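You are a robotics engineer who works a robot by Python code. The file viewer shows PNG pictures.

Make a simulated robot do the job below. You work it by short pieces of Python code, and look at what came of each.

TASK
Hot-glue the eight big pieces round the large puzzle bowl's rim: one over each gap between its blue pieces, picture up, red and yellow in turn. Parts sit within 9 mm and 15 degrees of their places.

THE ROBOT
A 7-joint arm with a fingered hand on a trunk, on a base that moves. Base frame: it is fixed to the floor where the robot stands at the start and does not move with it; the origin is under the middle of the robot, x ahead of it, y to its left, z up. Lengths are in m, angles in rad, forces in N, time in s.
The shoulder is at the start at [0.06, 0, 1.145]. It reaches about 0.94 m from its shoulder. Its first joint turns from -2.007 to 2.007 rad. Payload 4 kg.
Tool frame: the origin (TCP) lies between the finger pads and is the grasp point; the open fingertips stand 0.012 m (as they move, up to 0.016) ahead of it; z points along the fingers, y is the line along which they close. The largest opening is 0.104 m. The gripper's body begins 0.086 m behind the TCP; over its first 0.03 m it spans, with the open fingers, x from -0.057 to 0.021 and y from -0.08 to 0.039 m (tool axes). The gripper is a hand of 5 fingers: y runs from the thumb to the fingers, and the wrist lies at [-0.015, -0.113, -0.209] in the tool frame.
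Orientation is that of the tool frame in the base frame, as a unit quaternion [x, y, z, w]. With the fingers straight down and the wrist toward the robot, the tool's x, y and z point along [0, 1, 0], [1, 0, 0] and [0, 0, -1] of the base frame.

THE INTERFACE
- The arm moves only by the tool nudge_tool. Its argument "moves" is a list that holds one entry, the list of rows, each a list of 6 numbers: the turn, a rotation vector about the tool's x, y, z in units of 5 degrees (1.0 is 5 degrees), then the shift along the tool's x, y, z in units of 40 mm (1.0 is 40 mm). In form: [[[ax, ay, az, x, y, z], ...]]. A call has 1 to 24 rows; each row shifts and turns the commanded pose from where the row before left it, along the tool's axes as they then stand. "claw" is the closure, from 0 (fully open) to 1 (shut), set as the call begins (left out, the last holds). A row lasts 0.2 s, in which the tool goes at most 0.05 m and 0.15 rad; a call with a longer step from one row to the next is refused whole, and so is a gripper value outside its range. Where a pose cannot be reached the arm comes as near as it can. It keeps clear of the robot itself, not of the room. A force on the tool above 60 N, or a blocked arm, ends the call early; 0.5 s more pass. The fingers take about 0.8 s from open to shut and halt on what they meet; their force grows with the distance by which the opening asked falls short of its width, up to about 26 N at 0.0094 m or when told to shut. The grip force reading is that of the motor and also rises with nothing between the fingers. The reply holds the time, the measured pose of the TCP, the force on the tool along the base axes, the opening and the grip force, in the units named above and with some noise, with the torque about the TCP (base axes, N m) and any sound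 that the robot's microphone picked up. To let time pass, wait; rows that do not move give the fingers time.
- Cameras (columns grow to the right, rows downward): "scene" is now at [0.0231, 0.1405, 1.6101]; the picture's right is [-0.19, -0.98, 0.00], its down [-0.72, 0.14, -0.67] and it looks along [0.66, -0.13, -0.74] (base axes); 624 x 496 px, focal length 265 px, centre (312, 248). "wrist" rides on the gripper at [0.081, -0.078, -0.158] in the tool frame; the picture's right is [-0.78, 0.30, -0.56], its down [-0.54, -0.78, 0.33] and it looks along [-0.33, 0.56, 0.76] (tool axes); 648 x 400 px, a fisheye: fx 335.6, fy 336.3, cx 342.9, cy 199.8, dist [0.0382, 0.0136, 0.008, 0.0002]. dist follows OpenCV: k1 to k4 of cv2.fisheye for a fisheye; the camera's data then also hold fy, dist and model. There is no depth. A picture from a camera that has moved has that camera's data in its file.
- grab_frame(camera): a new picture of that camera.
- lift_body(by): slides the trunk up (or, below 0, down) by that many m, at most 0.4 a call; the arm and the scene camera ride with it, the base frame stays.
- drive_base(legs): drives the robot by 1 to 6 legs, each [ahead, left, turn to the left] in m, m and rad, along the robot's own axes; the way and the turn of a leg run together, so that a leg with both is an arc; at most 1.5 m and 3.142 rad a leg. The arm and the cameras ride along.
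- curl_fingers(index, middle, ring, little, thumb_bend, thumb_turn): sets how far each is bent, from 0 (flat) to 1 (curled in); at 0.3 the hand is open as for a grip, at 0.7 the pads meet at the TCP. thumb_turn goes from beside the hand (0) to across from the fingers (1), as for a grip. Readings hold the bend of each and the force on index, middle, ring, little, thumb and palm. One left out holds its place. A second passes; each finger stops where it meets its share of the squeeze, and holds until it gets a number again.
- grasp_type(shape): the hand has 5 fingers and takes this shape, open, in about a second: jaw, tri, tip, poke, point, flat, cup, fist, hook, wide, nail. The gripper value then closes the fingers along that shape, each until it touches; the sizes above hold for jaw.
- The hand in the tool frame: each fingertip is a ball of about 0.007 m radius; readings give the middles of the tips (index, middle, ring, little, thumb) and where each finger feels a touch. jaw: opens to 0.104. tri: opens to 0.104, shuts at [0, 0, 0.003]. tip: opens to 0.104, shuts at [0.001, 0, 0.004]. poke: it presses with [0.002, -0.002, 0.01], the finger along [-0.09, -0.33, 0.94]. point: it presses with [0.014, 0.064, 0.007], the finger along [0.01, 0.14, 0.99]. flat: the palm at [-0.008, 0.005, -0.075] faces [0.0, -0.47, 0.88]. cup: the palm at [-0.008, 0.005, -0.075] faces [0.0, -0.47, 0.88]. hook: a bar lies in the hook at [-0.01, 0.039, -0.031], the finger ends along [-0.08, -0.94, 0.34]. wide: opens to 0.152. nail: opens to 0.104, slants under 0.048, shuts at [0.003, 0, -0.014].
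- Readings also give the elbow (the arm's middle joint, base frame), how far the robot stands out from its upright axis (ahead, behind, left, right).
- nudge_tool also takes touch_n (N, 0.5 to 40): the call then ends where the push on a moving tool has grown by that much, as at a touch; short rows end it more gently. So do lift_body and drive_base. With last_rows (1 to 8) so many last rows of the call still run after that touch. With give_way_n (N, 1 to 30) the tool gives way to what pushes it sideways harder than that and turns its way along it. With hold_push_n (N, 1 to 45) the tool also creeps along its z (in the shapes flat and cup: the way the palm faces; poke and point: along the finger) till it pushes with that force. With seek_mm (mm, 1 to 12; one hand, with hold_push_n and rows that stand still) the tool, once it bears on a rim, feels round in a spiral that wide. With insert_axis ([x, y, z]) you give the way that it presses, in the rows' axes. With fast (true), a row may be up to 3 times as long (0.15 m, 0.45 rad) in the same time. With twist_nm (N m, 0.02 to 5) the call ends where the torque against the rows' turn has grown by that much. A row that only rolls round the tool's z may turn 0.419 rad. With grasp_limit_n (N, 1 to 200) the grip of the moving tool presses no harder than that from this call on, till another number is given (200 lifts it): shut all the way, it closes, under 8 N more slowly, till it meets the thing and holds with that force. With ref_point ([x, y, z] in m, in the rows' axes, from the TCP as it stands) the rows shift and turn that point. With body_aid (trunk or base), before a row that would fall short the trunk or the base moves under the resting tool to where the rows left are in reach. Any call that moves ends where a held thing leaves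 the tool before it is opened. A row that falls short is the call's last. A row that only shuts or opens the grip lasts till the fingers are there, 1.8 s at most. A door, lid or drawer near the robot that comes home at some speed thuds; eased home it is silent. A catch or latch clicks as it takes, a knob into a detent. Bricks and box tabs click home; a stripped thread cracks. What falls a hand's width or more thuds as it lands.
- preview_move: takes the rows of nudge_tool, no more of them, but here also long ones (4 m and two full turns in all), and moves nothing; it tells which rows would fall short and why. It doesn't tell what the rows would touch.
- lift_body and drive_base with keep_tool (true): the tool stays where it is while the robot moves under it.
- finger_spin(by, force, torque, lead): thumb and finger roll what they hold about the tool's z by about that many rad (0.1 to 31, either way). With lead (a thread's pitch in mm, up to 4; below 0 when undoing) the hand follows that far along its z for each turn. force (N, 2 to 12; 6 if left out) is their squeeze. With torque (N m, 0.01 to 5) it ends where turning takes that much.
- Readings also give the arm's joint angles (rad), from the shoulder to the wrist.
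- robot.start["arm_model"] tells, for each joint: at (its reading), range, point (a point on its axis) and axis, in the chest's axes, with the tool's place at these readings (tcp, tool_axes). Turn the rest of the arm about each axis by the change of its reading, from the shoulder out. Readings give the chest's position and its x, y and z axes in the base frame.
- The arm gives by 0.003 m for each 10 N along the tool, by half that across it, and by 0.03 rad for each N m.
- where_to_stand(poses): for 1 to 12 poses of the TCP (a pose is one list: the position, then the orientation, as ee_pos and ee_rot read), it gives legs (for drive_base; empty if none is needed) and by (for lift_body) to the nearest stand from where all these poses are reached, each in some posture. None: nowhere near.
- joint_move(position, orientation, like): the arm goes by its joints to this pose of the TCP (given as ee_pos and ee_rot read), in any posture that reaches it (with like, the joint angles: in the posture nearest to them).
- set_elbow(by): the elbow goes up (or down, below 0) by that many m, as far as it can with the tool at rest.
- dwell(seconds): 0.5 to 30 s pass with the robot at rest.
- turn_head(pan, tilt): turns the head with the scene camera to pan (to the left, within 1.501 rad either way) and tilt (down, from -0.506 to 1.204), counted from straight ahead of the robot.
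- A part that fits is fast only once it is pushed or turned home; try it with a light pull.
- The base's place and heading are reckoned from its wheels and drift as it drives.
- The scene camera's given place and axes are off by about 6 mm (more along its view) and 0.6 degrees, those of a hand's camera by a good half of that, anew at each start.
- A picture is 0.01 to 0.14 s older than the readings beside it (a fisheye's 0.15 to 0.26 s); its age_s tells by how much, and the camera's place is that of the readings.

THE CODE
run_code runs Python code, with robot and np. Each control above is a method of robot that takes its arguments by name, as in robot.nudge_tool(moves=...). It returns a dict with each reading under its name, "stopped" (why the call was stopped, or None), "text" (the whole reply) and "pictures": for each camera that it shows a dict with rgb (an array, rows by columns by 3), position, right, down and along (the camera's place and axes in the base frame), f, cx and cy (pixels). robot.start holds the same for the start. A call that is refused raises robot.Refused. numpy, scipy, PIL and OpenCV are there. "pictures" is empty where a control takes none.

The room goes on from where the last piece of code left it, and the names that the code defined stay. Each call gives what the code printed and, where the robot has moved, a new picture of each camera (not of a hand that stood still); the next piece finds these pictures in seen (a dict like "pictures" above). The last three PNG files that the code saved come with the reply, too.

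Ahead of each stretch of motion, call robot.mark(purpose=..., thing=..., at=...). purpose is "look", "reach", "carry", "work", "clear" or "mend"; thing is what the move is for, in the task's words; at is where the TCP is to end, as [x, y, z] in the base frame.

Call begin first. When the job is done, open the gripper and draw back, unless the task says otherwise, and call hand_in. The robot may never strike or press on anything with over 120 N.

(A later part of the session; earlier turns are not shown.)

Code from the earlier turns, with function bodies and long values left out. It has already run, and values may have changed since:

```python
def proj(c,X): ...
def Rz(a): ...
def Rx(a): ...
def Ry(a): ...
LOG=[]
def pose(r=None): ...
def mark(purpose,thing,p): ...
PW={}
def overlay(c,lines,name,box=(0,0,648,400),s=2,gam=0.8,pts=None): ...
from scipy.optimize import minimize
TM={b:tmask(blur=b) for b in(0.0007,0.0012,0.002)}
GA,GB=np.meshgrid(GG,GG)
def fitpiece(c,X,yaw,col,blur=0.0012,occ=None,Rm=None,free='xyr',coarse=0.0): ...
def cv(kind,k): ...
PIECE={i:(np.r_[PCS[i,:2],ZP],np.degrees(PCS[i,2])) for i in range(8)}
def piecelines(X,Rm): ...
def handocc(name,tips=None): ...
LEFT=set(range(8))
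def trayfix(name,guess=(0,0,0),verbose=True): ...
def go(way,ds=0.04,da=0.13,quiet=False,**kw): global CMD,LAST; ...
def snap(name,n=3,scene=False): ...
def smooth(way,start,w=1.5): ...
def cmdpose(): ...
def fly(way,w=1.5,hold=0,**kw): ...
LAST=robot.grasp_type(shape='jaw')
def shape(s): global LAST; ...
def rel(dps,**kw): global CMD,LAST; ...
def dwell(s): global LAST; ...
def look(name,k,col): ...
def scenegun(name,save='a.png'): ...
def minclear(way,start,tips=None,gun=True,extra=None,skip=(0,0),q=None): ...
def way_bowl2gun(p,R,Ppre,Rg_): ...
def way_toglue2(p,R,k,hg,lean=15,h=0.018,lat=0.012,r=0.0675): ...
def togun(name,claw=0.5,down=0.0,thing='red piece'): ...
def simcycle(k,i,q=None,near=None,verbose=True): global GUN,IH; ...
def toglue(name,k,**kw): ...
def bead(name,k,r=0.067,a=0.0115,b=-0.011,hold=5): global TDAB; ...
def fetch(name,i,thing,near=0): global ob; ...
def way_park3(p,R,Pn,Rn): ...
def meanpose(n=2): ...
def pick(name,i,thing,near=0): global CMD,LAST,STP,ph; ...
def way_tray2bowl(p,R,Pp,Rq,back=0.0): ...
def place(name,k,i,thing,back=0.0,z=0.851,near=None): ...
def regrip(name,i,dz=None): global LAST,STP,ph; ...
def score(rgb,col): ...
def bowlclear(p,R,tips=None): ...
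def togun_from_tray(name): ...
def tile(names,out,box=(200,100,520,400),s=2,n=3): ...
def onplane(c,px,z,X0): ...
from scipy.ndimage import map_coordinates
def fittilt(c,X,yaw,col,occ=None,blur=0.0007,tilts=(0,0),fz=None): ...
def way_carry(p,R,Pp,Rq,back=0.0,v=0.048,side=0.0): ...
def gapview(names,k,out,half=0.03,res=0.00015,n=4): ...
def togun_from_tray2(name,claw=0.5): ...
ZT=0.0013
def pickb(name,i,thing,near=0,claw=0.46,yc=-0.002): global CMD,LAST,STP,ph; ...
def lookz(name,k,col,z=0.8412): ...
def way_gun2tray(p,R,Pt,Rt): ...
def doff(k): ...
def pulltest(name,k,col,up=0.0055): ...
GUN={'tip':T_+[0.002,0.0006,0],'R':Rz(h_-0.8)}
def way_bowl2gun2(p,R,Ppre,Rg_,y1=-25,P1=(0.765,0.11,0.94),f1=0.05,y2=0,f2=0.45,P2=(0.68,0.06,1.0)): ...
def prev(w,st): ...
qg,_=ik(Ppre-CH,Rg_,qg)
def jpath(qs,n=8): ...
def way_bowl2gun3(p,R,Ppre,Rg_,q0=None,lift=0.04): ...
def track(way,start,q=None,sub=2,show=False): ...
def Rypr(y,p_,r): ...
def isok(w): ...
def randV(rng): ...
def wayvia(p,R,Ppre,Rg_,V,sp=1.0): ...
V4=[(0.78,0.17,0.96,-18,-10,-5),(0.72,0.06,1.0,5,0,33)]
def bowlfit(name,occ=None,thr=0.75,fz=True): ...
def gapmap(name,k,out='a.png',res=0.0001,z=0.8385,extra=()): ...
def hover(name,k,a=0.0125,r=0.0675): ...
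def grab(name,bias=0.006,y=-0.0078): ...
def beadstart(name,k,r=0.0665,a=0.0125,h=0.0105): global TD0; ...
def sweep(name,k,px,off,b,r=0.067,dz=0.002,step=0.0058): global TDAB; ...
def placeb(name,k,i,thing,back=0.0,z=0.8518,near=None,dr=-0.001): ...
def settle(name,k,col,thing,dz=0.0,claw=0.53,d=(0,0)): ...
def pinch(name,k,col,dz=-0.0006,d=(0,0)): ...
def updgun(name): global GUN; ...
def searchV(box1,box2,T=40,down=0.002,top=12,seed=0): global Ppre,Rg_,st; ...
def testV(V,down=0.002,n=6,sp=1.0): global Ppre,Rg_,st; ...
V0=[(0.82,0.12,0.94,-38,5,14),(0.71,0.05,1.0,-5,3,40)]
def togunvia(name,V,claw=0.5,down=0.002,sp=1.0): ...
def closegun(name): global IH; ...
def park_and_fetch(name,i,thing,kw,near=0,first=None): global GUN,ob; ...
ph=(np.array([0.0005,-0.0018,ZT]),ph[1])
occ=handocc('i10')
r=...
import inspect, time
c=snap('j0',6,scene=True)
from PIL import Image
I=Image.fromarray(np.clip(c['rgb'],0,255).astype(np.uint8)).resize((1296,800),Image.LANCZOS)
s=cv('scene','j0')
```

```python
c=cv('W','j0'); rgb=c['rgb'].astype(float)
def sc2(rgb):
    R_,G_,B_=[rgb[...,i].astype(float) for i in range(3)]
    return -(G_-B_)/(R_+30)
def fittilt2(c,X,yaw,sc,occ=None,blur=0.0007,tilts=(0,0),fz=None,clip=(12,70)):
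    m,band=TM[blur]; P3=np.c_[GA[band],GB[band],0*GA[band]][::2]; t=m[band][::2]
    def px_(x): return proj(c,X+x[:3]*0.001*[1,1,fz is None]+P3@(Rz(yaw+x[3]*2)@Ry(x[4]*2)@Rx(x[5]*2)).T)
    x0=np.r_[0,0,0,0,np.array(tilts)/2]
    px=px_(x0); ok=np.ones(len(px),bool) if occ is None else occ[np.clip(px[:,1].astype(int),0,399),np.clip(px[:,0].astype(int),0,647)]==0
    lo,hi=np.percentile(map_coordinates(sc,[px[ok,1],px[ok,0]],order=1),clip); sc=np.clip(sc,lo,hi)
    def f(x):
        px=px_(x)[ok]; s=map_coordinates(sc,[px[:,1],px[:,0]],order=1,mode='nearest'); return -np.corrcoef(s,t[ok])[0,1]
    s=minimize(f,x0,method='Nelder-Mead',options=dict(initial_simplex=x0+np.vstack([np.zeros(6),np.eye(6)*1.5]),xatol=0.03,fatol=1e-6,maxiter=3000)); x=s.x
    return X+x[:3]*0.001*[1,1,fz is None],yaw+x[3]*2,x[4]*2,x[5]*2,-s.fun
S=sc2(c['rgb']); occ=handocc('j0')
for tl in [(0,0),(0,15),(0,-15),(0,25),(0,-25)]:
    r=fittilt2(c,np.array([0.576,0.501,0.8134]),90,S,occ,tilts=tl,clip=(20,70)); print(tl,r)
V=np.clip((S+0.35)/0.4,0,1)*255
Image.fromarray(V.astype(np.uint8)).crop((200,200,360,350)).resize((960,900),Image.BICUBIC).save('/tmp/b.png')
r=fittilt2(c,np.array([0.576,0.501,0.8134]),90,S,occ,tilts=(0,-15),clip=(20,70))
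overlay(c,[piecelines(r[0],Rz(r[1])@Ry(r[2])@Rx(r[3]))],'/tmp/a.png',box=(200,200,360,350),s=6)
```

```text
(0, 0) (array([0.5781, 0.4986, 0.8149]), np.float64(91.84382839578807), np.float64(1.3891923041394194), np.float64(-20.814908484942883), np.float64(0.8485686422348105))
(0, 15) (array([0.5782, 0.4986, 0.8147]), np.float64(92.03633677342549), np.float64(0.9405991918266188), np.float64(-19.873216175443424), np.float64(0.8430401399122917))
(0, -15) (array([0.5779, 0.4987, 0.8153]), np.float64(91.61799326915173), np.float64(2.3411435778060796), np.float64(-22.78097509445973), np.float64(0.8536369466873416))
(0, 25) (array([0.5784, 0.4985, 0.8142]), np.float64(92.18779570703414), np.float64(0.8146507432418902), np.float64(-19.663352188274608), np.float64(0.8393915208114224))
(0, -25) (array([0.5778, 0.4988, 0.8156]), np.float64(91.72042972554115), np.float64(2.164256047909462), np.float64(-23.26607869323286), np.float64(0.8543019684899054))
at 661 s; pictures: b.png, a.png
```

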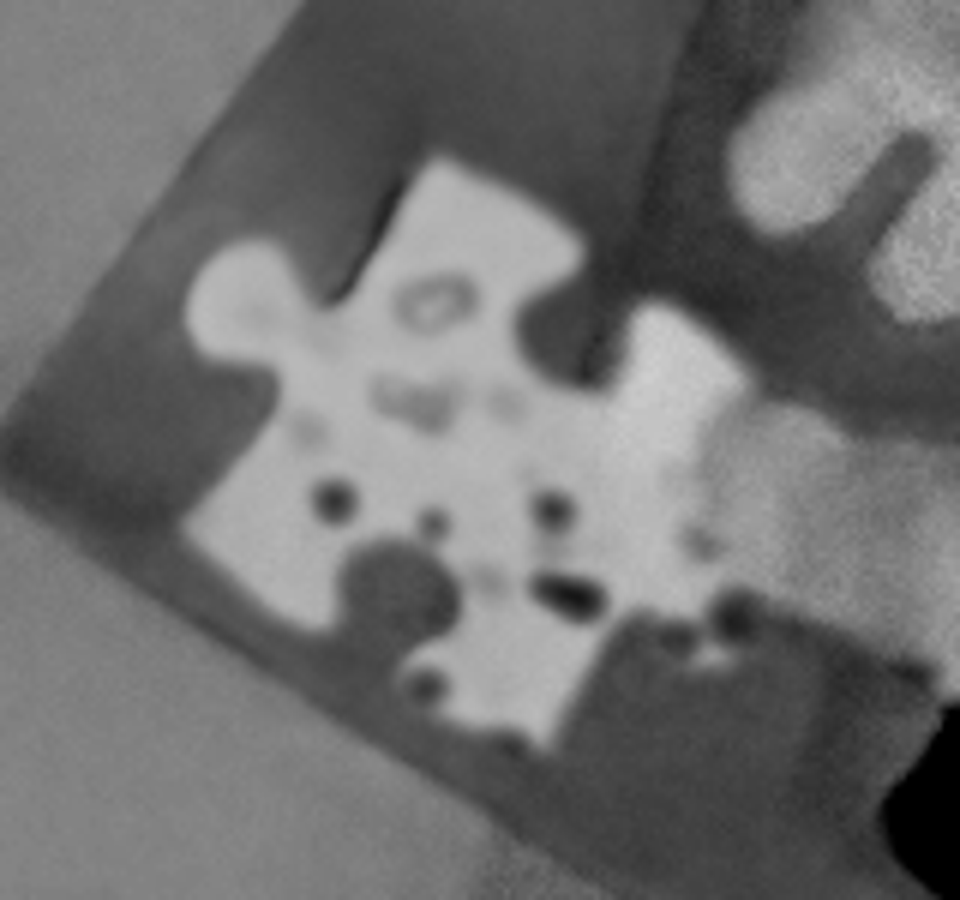

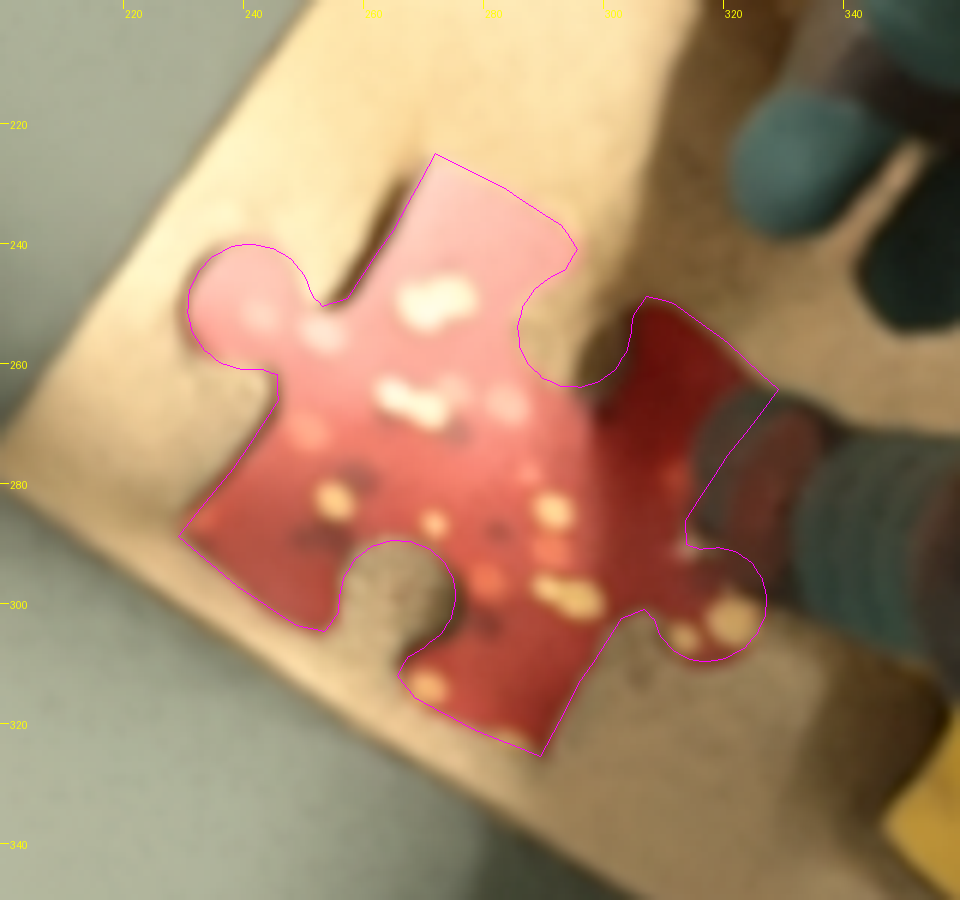

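```python
for j,r in enumerate(LOG[-110:]):
    t=np.array(r['fingertips'])
    if t[2,2]<-0.04 and t[4,1]<-0.01 and abs(t[4,2])<0.008:
        p,R=pose(r); T_=r.get('touch')
        print(len(LOG)-110+j,r['clock'],p.round(4),'w',r['grip_width'],'I',t[0,1:],'M',t[1,1:],'T',t[4,1:],'ff',[r['finger forces'][k] for k in(0,1,4)],[None if (T_ is None or T_[k] is None) else T_[k][1:] for k in (0,1,4)])
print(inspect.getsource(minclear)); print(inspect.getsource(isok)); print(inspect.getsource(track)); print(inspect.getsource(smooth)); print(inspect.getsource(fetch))
```

```text
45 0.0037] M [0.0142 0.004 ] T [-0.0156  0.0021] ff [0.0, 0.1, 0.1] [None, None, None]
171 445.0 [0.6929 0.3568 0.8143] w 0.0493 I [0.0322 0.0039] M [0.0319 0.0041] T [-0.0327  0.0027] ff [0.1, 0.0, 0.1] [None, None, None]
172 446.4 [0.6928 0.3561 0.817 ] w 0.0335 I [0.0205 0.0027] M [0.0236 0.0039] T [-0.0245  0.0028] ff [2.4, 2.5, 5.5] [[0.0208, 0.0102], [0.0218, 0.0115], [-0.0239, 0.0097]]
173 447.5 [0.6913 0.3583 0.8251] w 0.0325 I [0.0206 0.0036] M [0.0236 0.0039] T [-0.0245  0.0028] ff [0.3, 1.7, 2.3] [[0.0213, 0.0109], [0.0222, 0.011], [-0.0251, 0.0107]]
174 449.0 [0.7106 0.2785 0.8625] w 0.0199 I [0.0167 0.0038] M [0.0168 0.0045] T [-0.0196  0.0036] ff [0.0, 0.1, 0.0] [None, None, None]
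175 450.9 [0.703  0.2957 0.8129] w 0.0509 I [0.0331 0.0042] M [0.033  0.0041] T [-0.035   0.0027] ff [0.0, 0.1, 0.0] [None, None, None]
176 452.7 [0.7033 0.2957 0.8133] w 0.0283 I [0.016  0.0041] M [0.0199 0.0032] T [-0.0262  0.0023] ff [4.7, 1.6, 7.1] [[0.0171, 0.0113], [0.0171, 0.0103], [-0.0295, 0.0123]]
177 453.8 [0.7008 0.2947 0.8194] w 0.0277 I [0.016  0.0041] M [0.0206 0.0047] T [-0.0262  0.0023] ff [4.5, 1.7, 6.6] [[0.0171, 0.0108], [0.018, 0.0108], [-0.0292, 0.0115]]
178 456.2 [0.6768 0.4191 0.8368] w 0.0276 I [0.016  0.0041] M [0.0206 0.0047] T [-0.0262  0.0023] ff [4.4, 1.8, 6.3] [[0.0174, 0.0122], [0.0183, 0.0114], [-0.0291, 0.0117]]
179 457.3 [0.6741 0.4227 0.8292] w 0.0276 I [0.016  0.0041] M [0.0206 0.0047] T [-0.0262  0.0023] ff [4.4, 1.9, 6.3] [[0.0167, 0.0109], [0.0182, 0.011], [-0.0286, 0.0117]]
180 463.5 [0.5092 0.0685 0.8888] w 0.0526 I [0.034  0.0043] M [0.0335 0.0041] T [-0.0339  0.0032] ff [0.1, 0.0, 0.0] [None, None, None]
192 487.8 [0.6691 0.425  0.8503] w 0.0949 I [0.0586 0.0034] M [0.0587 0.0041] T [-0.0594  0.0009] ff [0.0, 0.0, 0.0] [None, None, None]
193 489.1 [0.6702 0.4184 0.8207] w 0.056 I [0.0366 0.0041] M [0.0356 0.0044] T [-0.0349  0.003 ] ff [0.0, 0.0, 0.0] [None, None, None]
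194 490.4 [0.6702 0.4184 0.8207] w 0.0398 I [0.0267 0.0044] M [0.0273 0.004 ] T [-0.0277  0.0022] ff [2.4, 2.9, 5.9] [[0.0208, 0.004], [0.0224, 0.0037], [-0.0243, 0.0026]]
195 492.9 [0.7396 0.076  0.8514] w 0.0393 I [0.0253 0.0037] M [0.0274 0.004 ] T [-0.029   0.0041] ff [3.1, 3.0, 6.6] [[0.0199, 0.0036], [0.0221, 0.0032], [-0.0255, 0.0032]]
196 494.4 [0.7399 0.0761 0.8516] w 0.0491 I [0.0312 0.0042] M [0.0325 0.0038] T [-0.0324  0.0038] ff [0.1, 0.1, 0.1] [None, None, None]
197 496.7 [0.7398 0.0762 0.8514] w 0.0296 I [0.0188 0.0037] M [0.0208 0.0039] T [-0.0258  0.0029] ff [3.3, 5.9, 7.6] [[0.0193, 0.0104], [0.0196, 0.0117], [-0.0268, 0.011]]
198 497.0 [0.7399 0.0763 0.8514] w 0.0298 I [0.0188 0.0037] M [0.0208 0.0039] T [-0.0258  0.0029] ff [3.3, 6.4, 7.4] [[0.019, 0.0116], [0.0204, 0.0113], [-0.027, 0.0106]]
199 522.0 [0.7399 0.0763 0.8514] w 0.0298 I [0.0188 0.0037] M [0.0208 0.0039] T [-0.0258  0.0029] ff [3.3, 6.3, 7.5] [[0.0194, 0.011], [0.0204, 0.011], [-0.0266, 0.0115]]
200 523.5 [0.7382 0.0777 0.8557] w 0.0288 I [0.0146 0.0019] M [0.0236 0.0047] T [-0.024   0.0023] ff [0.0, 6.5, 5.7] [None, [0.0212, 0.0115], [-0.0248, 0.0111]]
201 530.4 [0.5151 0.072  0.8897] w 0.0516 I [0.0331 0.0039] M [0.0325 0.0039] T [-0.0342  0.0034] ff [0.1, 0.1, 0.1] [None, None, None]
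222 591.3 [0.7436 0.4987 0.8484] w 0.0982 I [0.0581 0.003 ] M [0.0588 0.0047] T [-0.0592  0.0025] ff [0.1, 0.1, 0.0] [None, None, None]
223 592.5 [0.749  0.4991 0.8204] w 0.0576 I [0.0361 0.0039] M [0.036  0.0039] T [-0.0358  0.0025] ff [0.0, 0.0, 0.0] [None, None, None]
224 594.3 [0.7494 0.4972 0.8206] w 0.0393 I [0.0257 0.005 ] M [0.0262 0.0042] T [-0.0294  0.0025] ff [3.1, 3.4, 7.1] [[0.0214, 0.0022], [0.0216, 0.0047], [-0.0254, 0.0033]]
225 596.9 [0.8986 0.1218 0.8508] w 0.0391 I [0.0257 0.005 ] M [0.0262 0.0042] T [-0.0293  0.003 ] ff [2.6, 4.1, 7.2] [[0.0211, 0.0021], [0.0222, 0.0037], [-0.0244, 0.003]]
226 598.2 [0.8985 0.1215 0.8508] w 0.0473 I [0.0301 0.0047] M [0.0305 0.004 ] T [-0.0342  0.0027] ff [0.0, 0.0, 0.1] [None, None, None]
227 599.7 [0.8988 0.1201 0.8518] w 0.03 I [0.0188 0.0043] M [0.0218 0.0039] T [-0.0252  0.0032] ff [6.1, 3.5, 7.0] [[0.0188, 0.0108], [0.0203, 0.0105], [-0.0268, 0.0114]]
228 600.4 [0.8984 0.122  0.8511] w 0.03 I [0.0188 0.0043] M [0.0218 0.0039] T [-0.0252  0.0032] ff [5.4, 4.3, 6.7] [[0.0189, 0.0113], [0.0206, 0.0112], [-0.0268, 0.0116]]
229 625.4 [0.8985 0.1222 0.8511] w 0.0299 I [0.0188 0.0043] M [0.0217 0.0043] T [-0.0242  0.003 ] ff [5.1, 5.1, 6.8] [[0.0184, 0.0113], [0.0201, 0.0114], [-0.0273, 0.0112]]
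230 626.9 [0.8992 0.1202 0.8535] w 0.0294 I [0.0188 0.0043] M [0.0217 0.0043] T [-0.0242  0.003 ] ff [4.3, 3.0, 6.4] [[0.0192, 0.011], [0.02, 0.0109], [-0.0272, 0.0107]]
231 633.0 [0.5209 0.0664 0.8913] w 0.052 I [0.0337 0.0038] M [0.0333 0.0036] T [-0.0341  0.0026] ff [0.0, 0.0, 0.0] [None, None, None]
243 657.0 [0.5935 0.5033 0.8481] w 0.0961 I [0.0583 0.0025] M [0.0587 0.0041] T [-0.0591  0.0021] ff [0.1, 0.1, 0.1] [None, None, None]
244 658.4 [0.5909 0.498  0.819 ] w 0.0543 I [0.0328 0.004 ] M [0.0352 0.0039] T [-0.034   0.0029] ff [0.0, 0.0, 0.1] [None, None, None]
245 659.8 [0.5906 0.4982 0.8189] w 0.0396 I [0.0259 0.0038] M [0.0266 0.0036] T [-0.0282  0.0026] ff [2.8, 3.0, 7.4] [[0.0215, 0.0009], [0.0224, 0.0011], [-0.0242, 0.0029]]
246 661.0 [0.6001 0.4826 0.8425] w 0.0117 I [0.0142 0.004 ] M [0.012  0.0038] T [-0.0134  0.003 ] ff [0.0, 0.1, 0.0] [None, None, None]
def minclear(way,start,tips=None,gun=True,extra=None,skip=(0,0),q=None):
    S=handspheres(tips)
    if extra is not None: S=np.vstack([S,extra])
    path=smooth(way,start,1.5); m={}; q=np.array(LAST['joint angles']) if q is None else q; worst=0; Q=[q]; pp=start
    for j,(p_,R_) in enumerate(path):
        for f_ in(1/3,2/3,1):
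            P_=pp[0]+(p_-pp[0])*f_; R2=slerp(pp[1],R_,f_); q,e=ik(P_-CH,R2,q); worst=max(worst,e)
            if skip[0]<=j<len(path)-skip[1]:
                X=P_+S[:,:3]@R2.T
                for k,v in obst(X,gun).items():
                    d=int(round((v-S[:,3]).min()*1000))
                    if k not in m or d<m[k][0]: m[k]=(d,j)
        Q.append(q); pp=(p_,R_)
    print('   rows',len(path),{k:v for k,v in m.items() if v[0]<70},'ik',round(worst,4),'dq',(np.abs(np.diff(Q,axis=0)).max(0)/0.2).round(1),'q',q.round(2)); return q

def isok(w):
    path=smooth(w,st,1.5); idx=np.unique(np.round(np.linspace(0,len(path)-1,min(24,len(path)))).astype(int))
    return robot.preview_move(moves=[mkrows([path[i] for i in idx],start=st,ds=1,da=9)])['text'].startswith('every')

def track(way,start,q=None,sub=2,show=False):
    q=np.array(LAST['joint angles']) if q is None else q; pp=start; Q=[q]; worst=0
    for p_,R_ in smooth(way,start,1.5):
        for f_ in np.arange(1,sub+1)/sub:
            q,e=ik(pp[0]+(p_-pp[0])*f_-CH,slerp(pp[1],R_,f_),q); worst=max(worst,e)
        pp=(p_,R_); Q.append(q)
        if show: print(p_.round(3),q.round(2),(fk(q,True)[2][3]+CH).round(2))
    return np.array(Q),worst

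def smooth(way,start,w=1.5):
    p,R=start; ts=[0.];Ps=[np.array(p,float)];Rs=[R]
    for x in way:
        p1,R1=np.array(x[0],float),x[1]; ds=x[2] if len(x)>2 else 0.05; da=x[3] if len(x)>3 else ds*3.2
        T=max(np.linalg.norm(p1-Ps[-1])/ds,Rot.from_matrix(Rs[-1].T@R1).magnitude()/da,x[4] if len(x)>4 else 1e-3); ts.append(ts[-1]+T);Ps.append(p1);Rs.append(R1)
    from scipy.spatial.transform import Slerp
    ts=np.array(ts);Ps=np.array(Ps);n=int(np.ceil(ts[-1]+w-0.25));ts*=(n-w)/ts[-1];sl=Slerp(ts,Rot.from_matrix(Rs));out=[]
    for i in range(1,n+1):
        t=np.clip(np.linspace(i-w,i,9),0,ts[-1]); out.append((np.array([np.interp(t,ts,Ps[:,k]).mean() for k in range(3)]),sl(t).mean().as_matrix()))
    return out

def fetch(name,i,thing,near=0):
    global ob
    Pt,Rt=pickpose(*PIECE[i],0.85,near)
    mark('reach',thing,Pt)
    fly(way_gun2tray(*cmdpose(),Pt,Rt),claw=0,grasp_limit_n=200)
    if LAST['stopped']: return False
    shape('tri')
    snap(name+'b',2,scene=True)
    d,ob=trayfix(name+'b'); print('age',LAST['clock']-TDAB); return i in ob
at 661 s; pictures: none, as the robot has not moved
```

```python
Rt=Rypr(1.7,-12,0); Pt=np.array([0.5674,0.4987,0.8262]); p,R=st=cmdpose()
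w=[(Pt+[0.002,-0.001,0.016],Rt,0.02,0.09),(Pt+[0,0,0.006],Rt,0.008),(Pt,Rt,0.003)]
minclear(w,st); print(isok(w))
if isok(w):
    mark('mend','red piece',Pt)
    fly(w,claw=0.69,grasp_limit_n=200)
    print(LAST['fingertips'],LAST.get('touch'))
    snap('j1',6); c=cv('W','j1'); print(PW['j1'][0])
    r=fittilt2(c,np.array([0.578,0.4987,0.818]),91.7,sc2(c['rgb']),handocc('j1'),tilts=(0,-5),clip=(20,70)); print(r)
    overlay(c,[piecelines(r[0],Rz(r[1])@Ry(r[2])@Rx(r[3]))],'/tmp/a.png',box=(240,150,440,330),s=5)
```

```text
rows 8 {'table': (12, 7), 'tray': (-4, 7)} ik 0.0001 dq [0.3 0.1 0.  0.2 0.4 0.6 0.6] q [-0.21  1.16  0.72  2.01  0.83 -1.21 -0.65]
True
t=663.2 stop=None p=[0.5668 0.4976 0.8268] ypr=[  2.  -12.1  -0.1] F=[ 0.5 -0.2  1.7] w=0.0307 gf=0.1 bend=[0.58, 0.57, 0.95, 0.96, 0.59, 1.0] ff=[0.0, 1.5, 0.0, 0.0, 0.0, 0.0]
   q=[-0.213, 1.161, 0.712, 2.021, 0.822, -1.215, -0.635] elbow=[0.4978 0.2855 1.2884] chest=[0.1261 0.2203 1.1476]
   err mm [-0.6 -1.1  0.6] deg [-0.06 -0.1   0.24]
   rows 8  took 2.2
[[0.0096, 0.023, 0.0044], [-0.0096, 0.0226, 0.005], [-0.0251, -0.0071, -0.0555], [-0.0351, -0.0073, -0.0609], [0.0001, -0.0246, 0.0024]] [None, [-0.0115, 0.0219, 0.0122], None, None, None]
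[0.5675 0.4981 0.8264]
(array([0.5775, 0.5001, 0.8192]), np.float64(93.08042877773356), np.float64(-2.9613799148350983), np.float64(-1.6269793430410326), np.float64(0.8508360656565547))
at 663 s; pictures: scene, wrist, a.png
```

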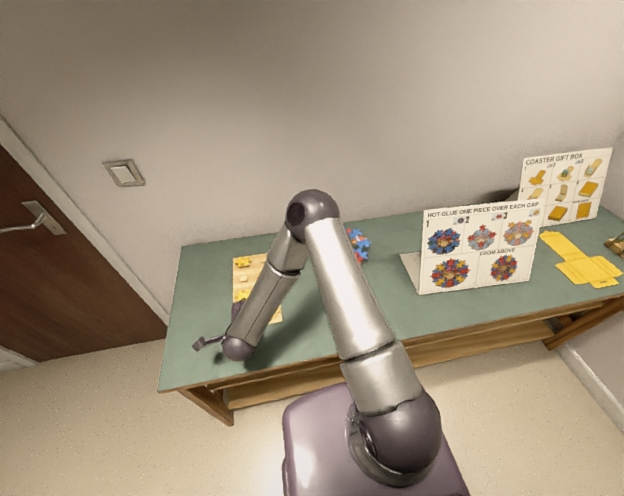

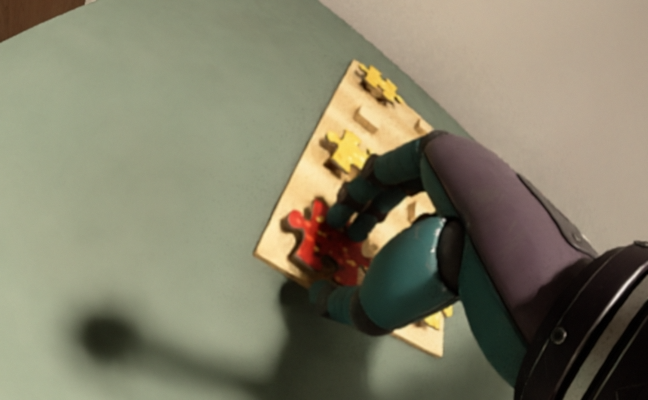

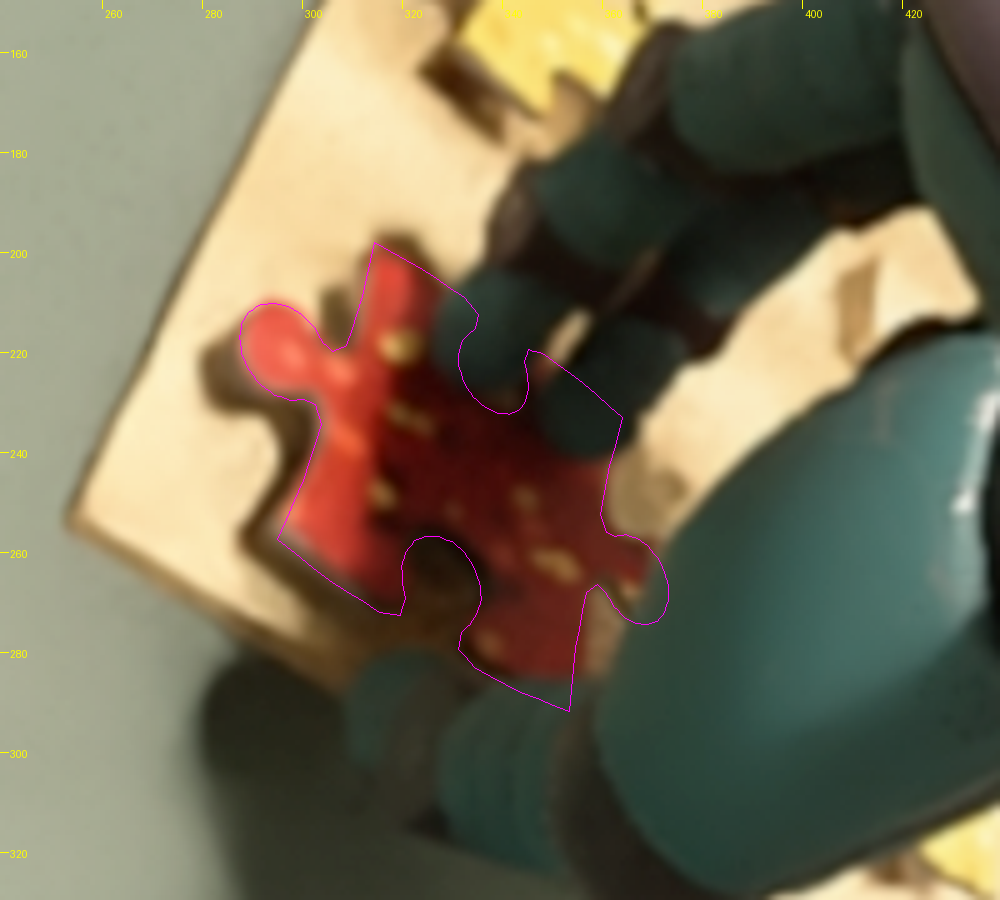

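```python
p,R=cmdpose()
mark('mend','red piece',p+[0.013,0,0])
go([(p+[0.003,0,0.0002],R),(p+[0.007,0,0.0003],R),(p+[0.011,0,0.0003],R),(p+[0.013,0,0.0003],R)])
print(LAST['fingertips'],LAST.get('touch'))
snap('j2',6); c=cv('W','j2'); print(PW['j2'][0])
r=fittilt2(c,np.array([0.588,0.5,0.819]),93,sc2(c['rgb']),handocc('j2'),tilts=(0,0),clip=(20,70)); print(r)
overlay(c,[piecelines(r[0],Rz(r[1])@Ry(r[2])@Rx(r[3]))],'/tmp/a.png',box=(240,150,440,330),s=5)
```

```text
t=664.4 stop=None p=[0.5797 0.5004 0.8255] ypr=[  1.9 -12.    0. ] F=[0.2 0.6 0. ] w=0.031 gf=0.0 bend=[0.58, 0.57, 0.95, 0.96, 0.59, 1.0] ff=[0.0, 0.0, 0.0, 0.1, 0.0, 0.0]
   q=[-0.194, 1.168, 0.716, 1.99, 0.817, -1.192, -0.667] elbow=[0.4998 0.2815 1.2881] chest=[0.1261 0.2207 1.1481]
   err mm [-0.4  2.3 -1.3] deg [0.04 0.04 0.13]
[[0.0096, 0.023, 0.0044], [-0.0092, 0.0235, 0.004], [-0.0251, -0.0071, -0.0555], [-0.0351, -0.0073, -0.0609], [0.0001, -0.0246, 0.0024]] None
[0.5806 0.5001 0.8259]
(array([0.5853, 0.5006, 0.8187]), np.float64(92.26297714043945), np.float64(-1.848424833158941), np.float64(-0.23415273356857555), np.float64(0.8530280828322012))
at 664 s; pictures: scene, wrist, a.png
```

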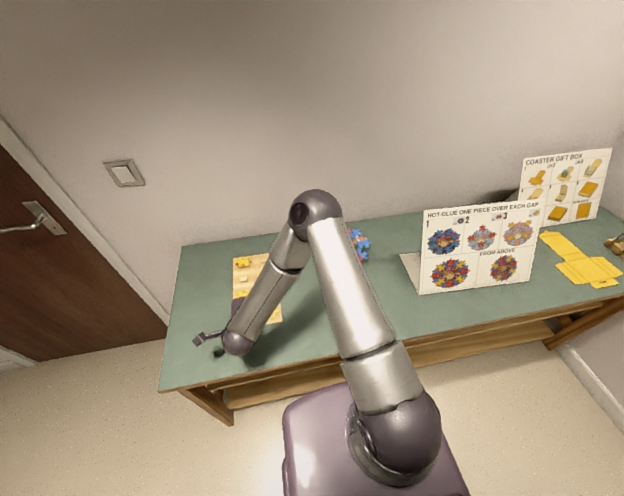

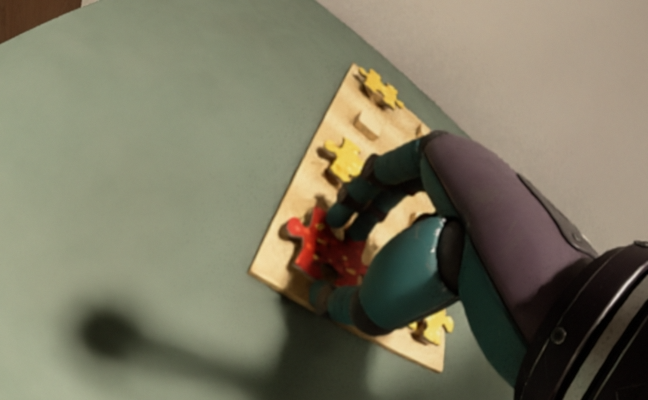

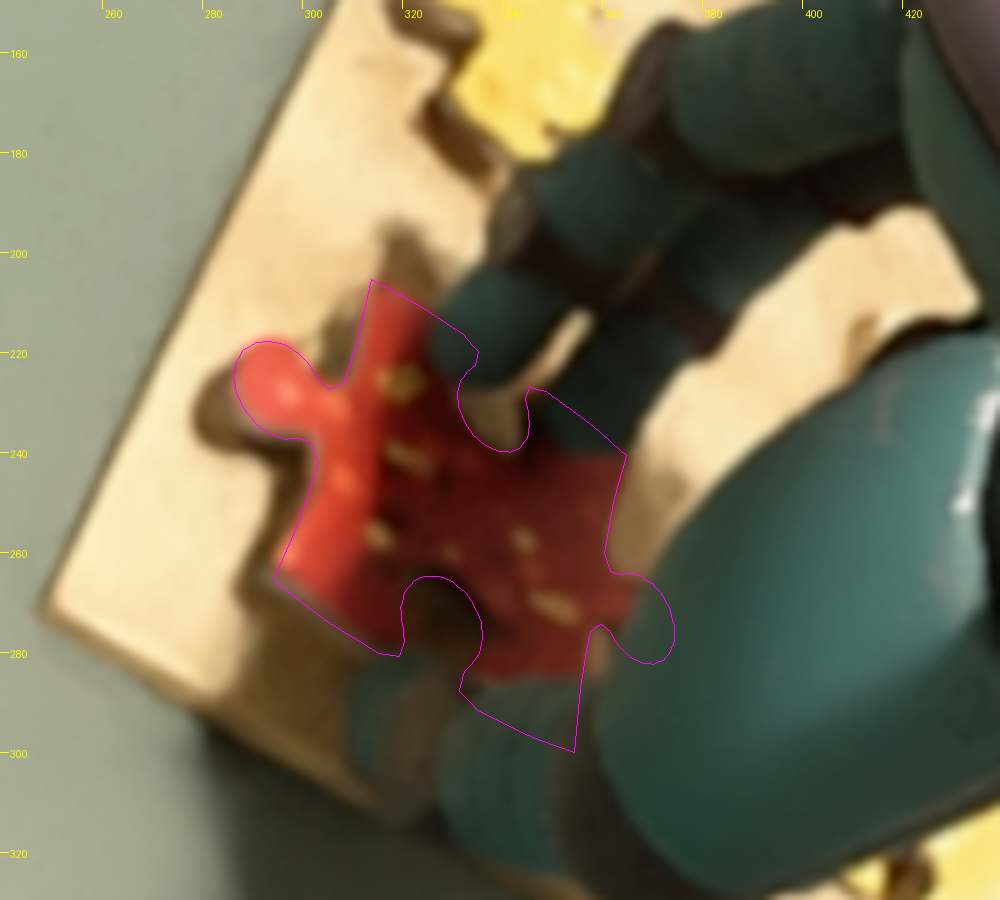

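```python
PIECE[6]=(np.array([0.5865,0.5002,0.8159]),92.3)
print(GUN['tip'], np.degrees(np.arctan2(GUN['R'][1,0],GUN['R'][0,0])))
w,Ppre=togun_from_tray2('j3'); st=cmdpose(); print(isok(w), len(smooth(w,st,1.5)))
Q,e=track(w,st); print(Q[-1].round(2),e)
```

```text
[0.6239 0.1498 0.9395] 2.471160599502348
   rows 25 {'table': (37, 4), 'tray': (21, 4), 'card': (53, 19), 'gun': (40, 24)} ik 0.0002 dq [1.  0.4 0.6 0.4 0.4 0.9 0.3] q [ 1.67  1.57  0.83  1.62  0.28  1.1  -1.1 ]
True 25
[ 1.67  1.57  0.83  1.62  0.27  1.1  -1.1 ] 0.00015701401938932042
at 664 s; pictures: scene, wrist
```

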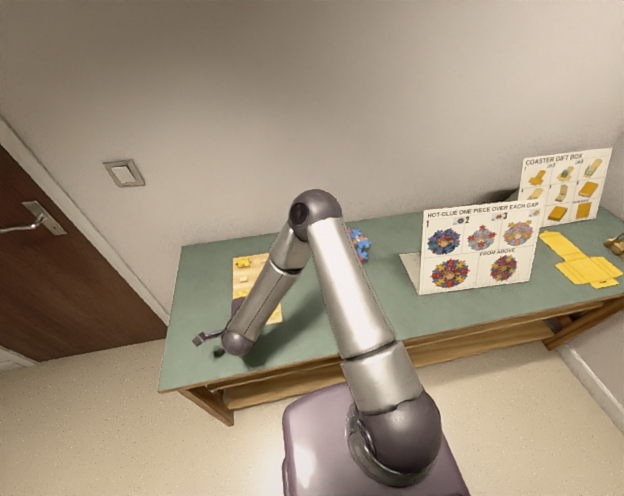

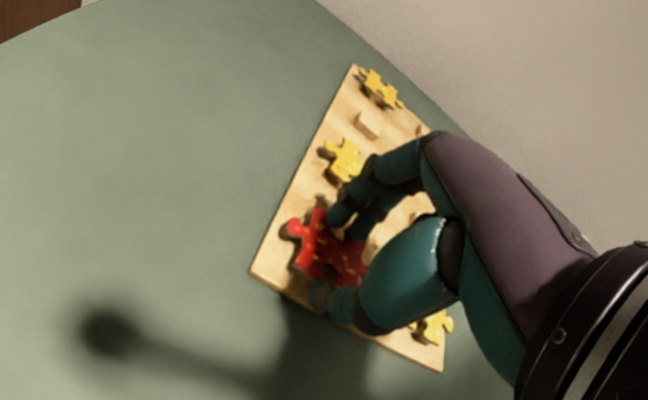

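```python
for j in list(range(179,193))+list(range(200,204))+list(range(230,247)):
    r=LOG[j]; print(j,r['clock'],pose(r)[0].round(3),np.round(r['joint angles'],2),r['finger forces'][:5],r['bend'][:2])
```

```text
179 457.3 [0.674 0.423 0.829] [-0.73  0.95 -0.3   1.8   0.92 -0.17 -0.27] [4.4, 1.9, 0.0, 0.1, 6.3] [0.62, 0.6]
180 463.5 [0.509 0.069 0.889] [ 1.52  1.47  0.66  1.56  0.49  1.22 -1.25] [0.1, 0.0, 0.0, 0.1, 0.0] [0.49, 0.5]
181 464.4 [0.509 0.069 0.889] [ 1.52  1.47  0.66  1.56  0.49  1.22 -1.25] [0.1, 0.0, 0.0, 0.1, 0.0] [0.31, 0.3]
182 466.1 [0.505 0.133 0.872] [ 1.51  1.52  0.66  1.71  0.5   1.05 -1.34] [0.0, 0.0, 0.0, 0.0, 0.1] [0.3, 0.3]
183 469.6 [0.506 0.133 0.872] [ 1.51  1.52  0.66  1.71  0.5   1.05 -1.34] [3.4, 3.2, 0.0, 0.0, 6.9] [0.44, 0.63]
184 473.9 [0.686 0.109 0.97 ] [1.23 1.12 0.69 1.87 1.28 0.62 0.12] [6.7, 8.5, 0.1, 0.1, 11.4] [0.45, 0.62]
185 475.1 [0.686 0.108 0.961] [1.23 1.15 0.68 1.87 1.28 0.62 0.1 ] [11.2, 13.5, 0.0, 0.0, 21.2] [0.46, 0.61]
186 476.0 [0.686 0.108 0.961] [1.23 1.15 0.68 1.87 1.28 0.62 0.1 ] [12.1, 11.8, 0.1, 0.0, 20.1] [0.46, 0.6]
187 477.4 [0.686 0.108 0.961] [1.23 1.15 0.68 1.87 1.28 0.62 0.1 ] [14.1, 6.7, 1.2, 0.1, 18.3] [0.44, 0.56]
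188 479.1 [0.671 0.143 0.966] [ 1.25  1.15  0.74  1.98  1.4   0.55 -0.05] [13.8, 6.2, 1.0, 0.5, 17.4] [0.44, 0.56]
189 479.9 [0.673 0.144 0.971] [ 1.25  1.13  0.74  1.98  1.4   0.55 -0.04] [10.6, 2.4, 2.4, 0.3, 12.1] [0.41, 0.55]
190 482.4 [0.496 0.142 0.872] [ 1.53  1.49  0.62  1.78  0.57  1.01 -1.36] [7.1, 1.7, 2.6, 0.3, 11.4] [0.38, 0.54]
191 486.9 [0.669 0.425 0.85 ] [-0.67  0.88 -0.22  1.83  1.1  -0.21 -0.52] [0.0, 0.1, 0.1, 0.0, 0.0] [0.31, 0.3]
192 487.8 [0.669 0.425 0.85 ] [-0.67  0.88 -0.22  1.83  1.1  -0.21 -0.52] [0.0, 0.0, 0.0, 0.0, 0.0] [0.31, 0.3]
200 523.5 [0.738 0.078 0.856] [-0.04  1.   -0.16  1.48  2.28 -0.67 -1.14] [0.0, 6.5, 0.1, 0.0, 5.7] [0.66, 0.57]
201 530.4 [0.515 0.072 0.89 ] [ 1.33  1.36  0.44  1.56  0.76  1.32 -1.41] [0.1, 0.1, 0.0, 0.0, 0.1] [0.5, 0.5]
202 531.2 [0.515 0.072 0.89 ] [ 1.33  1.36  0.44  1.56  0.76  1.32 -1.41] [0.1, 0.0, 0.0, 0.0, 0.0] [0.31, 0.3]
203 533.0 [0.516 0.137 0.873] [ 1.31  1.4   0.46  1.7   0.8   1.17 -1.54] [0.0, 0.0, 0.1, 0.0, 0.0] [0.31, 0.3]
230 626.9 [0.899 0.12  0.854] [-0.26  1.56 -1.08  0.56  0.49  1.07  1.32] [4.3, 3.0, 0.0, 0.0, 6.4] [0.61, 0.58]
231 633.0 [0.521 0.066 0.891] [ 1.31  1.36  0.41  1.54  0.78  1.35 -1.41] [0.0, 0.0, 0.0, 0.1, 0.0] [0.5, 0.5]
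232 633.9 [0.521 0.067 0.891] [ 1.31  1.36  0.41  1.54  0.78  1.35 -1.41] [0.1, 0.0, 0.0, 0.1, 0.0] [0.31, 0.3]
233 635.5 [0.517 0.133 0.871] [ 1.28  1.39  0.43  1.69  0.82  1.2  -1.54] [0.0, 0.0, 0.1, 0.0, 0.0] [0.31, 0.3]
234 639.1 [0.514 0.132 0.873] [ 1.28  1.38  0.43  1.7   0.82  1.2  -1.54] [2.8, 3.8, 0.0, 0.1, 6.2] [0.42, 0.61]
235 643.7 [0.79  0.101 0.972] [ 1.    1.15  0.72  1.8   2.22  0.51 -0.44] [5.2, 8.8, 0.0, 0.1, 10.6] [0.42, 0.6]
236 645.0 [0.786 0.107 0.965] [ 0.99  1.17  0.71  1.81  2.25  0.52 -0.49] [10.8, 13.3, 0.1, 0.0, 20.7] [0.44, 0.59]
237 645.8 [0.79  0.103 0.966] [ 1.    1.17  0.72  1.79  2.22  0.51 -0.47] [10.5, 13.8, 0.0, 0.0, 20.9] [0.44, 0.59]
238 646.7 [0.79  0.102 0.966] [ 1.    1.17  0.72  1.79  2.22  0.51 -0.47] [14.6, 1.0, 2.3, 0.5, 14.1] [0.41, 0.52]
239 648.3 [0.758 0.104 0.967] [ 1.04  1.14  0.69  1.89  2.22  0.57 -0.49] [14.5, 1.1, 2.3, 0.5, 14.0] [0.41, 0.52]
240 649.2 [0.758 0.104 0.966] [ 1.04  1.14  0.69  1.89  2.22  0.57 -0.49] [6.3, 7.3, 2.7, 0.9, 13.1] [0.35, 0.51]
241 651.9 [0.492 0.14  0.87 ] [ 1.3   1.4   0.35  1.77  0.91  1.22 -1.6 ] [6.0, 5.9, 2.2, 0.7, 13.2] [0.35, 0.51]
242 656.1 [0.593 0.504 0.848] [-0.08  1.06  0.79  1.92  1.08 -0.91 -1.01] [0.0, 0.1, 0.0, 0.0, 0.1] [0.31, 0.3]
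243 657.0 [0.593 0.503 0.848] [-0.08  1.06  0.79  1.92  1.08 -0.91 -1.01] [0.1, 0.1, 0.0, 0.0, 0.1] [0.31, 0.3]
244 658.4 [0.591 0.498 0.819] [-0.09  1.13  0.75  1.91  0.99 -0.91 -0.95] [0.0, 0.0, 0.0, 0.0, 0.1] [0.5, 0.48]
245 659.8 [0.591 0.498 0.819] [-0.09  1.13  0.75  1.91  0.99 -0.91 -0.95] [2.8, 3.0, 0.0, 0.0, 7.4] [0.55, 0.55]
246 661.0 [0.6   0.483 0.842] [-0.04  1.05  0.76  1.94  1.03 -0.86 -1.  ] [0.0, 0.1, 0.0, 0.0, 0.0] [0.64, 0.66]
at 664 s; pictures: none, as the robot has not moved
```

```python
print(qg, V0, V4)
searchV([(0.6,0.76),(0.2,0.36),(0.93,1.0),(-50,10),(-20,15),(-25,25)],[(0.62,0.72),(0.03,0.12),(0.98,1.03),(-70,-10),(-25,25),(-10,50)],T=40,down=0.0)
```

```text
[ 1.5085  1.4641  0.6673  1.567   0.4993  1.1994 -1.2426] [(0.82, 0.12, 0.94, -38, 5, 14), (0.71, 0.05, 1.0, -5, 3, 40)] [(0.78, 0.17, 0.96, -18, -10, -5), (0.72, 0.06, 1.0, 5, 0, 33)]
255 tried 65 good
0.32 23 1.6 [[0.71, 0.25, 0.98, -22.38, -2.24, 14.48], [0.63, 0.08, 0.99, -21.51, -0.56, 49.32]] [ 1.7  1.6  0.9  1.6  0.2  1.1 -1. ]
0.16 24 1.0 [[0.71, 0.24, 0.97, -18.49, -1.39, 20.0], [0.67, 0.11, 1.01, -25.46, -1.45, 28.06]] [ 1.7  1.5  0.8  1.6  0.3  1.1 -1.1]
0.17 24 1.1 [[0.61, 0.27, 0.95, -7.02, -5.94, -0.6], [0.63, 0.09, 1.0, -24.18, 9.19, 28.59]] [ 1.4  1.4  0.5  1.6  0.7  1.2 -1.4]
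0.24 24 1.2 [[0.64, 0.33, 0.95, -29.28, 11.1, 20.79], [0.68, 0.04, 0.99, -22.51, -6.04, 45.69]] [ 1.7  1.6  0.8  1.6  0.3  1.1 -1.1]
0.24 24 1.3 [[0.62, 0.24, 0.99, 4.39, 1.63, 20.32], [0.65, 0.04, 1.0, -17.22, -23.59, 42.5]] [ 1.7  1.6  0.8  1.6  0.3  1.1 -1.1]
0.07 25 0.9 [[0.74, 0.32, 0.95, -16.36, 1.67, 18.18], [0.67, 0.11, 1.02, -10.2, -7.94, 20.94]] [ 1.5  1.4  0.6  1.6  0.6  1.2 -1.3]
0.11 25 1.0 [[0.74, 0.33, 0.94, 4.81, -5.69, 20.73], [0.63, 0.12, 0.98, -25.27, 10.72, 35.43]] [ 1.6  1.5  0.7  1.6  0.4  1.1 -1.2]
0.4 25 1.3 [[0.71, 0.29, 0.98, -22.72, -16.16, -10.19], [0.67, 0.07, 0.99, -20.48, -3.33, 40.73]] [ 1.8  1.7  0.9  1.6  0.1  1.1 -1. ]
0.32 25 1.3 [[0.73, 0.33, 1.0, -32.65, 0.72, 19.67], [0.62, 0.1, 1.02, -30.96, 3.91, 47.42]] [ 1.7  1.6  0.9  1.6  0.2  1.1 -1. ]
0.44 25 1.3 [[0.75, 0.31, 0.94, 6.43, -6.25, 6.41], [0.64, 0.08, 0.99, -30.71, -9.71, 49.81]] [ 1.8  1.7  1.   1.6  0.1  1.1 -0.9]
0.17 25 1.3 [[0.7, 0.22, 0.96, 1.54, -3.61, -8.16], [0.65, 0.1, 1.0, -13.1, -9.39, 35.39]] [ 1.7  1.5  0.8  1.6  0.3  1.1 -1.1]
0.2 25 1.4 [[0.75, 0.34, 0.93, -22.29, -13.32, -9.83], [0.64, 0.1, 0.99, -12.05, 1.25, 24.32]] [ 1.4  1.4  0.5  1.6  0.7  1.3 -1.4]
at 664 s; pictures: none, as the robot has not moved
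```

```python
VT=[(0.75,0.32,0.95,-16,0,14),(0.68,0.10,1.015,-10,-7,22)]
testV(VT,down=0.0,sp=1.06)
VT2=[(0.74,0.31,0.95,-18,-6,2),(0.675,0.09,1.01,-11,-2,23)]
testV(VT2,down=0.0,sp=1.06)
```

```text
[(0.75, 0.32, 0.95, -16, 0, 14), (0.68, 0.1, 1.015, -10, -7, 22)] [[0.5, 1.2, 1.0], [0.7, 1.2, 1.2], [0.5, 1.3, 0.9], [0.5, 1.2, 1.0], [0.8, 1.1, 1.0], [0.7, 1.2, 1.1]] True
   rows 24 {'table': (43, 4), 'tray': (27, 4), 'card': (59, 19), 'gun': (39, 23)} ik 0.0002 dq [0.9 0.6 0.3 0.5 0.8 1.  0.8] q [ 1.46  1.39  0.53  1.62  0.66  1.23 -1.38]
[(0.74, 0.31, 0.95, -18, -6, 2), (0.675, 0.09, 1.01, -11, -2, 23)] [[0.3, 1.4, 1.6], [2.1, -1.7, 3.3], [0.6, 1.2, 1.1], [0.7, 1.2, 1.2], [0.6, 1.2, 1.0], [0.6, 1.2, 1.2]] True
   rows 24 {'table': (42, 4), 'tray': (26, 4), 'card': (59, 19), 'gun': (39, 23)} ik 0.0002 dq [0.9 0.6 1.3 0.4 0.5 1.6 0.6] q [ 1.25  1.3   0.28  1.62  0.91  1.39 -1.54]
at 664 s; pictures: scene, wrist
```

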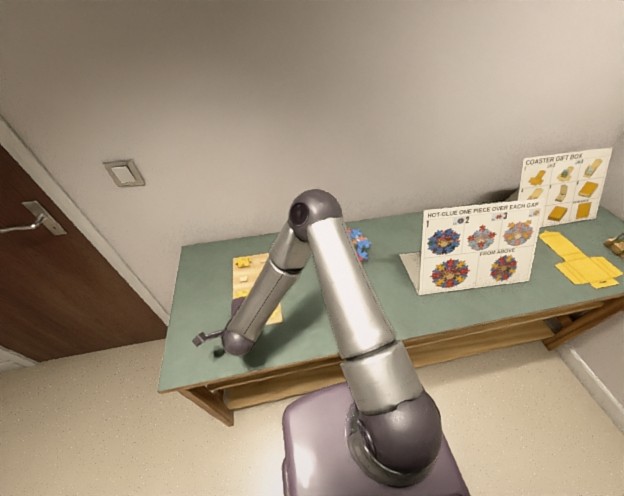

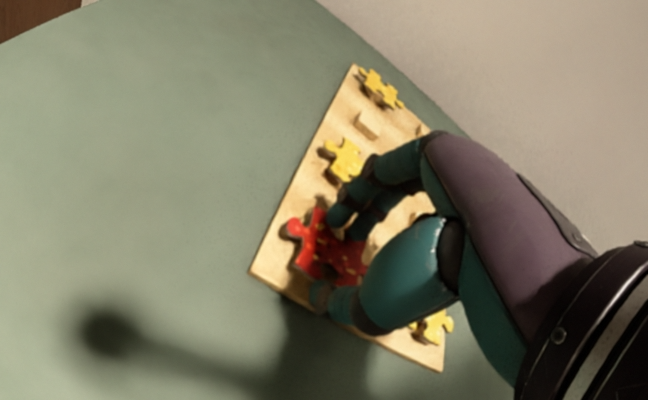

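```python
togunvia('j3',VT,claw=0.55,down=0.0,sp=1.06); print(GUN['tip'], np.degrees(np.arctan2(GUN['R'][1,0],GUN['R'][0,0])))
s=cv('scene','j3')
Image.fromarray(s['rgb']).crop((200,200,440,360)).resize((1200,800),Image.LANCZOS).save('/tmp/b.png')
```

```text
rows 24 {'table': (43, 4), 'tray': (27, 4), 'card': (59, 19), 'gun': (39, 23)} ik 0.0002 dq [0.9 0.6 0.3 0.5 0.8 1.  0.8] q [ 1.46  1.39  0.53  1.62  0.66  1.23 -1.38]
t=670.9 stop=None p=[0.5007 0.0763 0.8871] ypr=[  5.  -10.6  75.1] F=[0.3 0.2 0.3] w=0.0439 gf=0.0 bend=[0.52, 0.52, 0.95, 0.96, 0.53, 1.0] ff=[0.0, 0.0, 0.0, 0.0, 0.0, 0.1]
   q=[1.506, 1.433, 0.588, 1.62, 0.588, 1.199, -1.339] elbow=[ 0.2025 -0.1253  1.1994] chest=[0.1238 0.217  1.1494]
   err mm [-3.2  1.  -2.4] deg [ 0.39  0.08 -0.32]
   rows 24 fast took 6.5
t=671.8 stop=None p=[0.5007 0.0763 0.887 ] ypr=[  5.  -10.6  75.1] F=[ 0.5  0.4 -0.1] w=0.0972 gf=0.1 bend=[0.3, 0.3, 0.34, 0.41, 0.35, 0.98] ff=[0.0, 0.1, 0.0, 0.1, 0.0, 0.1]
   q=[1.506, 1.433, 0.588, 1.62, 0.588, 1.199, -1.339] elbow=[ 0.2025 -0.1253  1.1994] chest=[0.1238 0.217  1.1494]
track [0.6331 0.148  0.9405] [4.3 0.  0. ] n 102 / 104 med 0.26 inl 0.98
[0.6331 0.148  0.9395] 4.27003127486176
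at 672 s; pictures: scene, wrist, a.png, b.png
```

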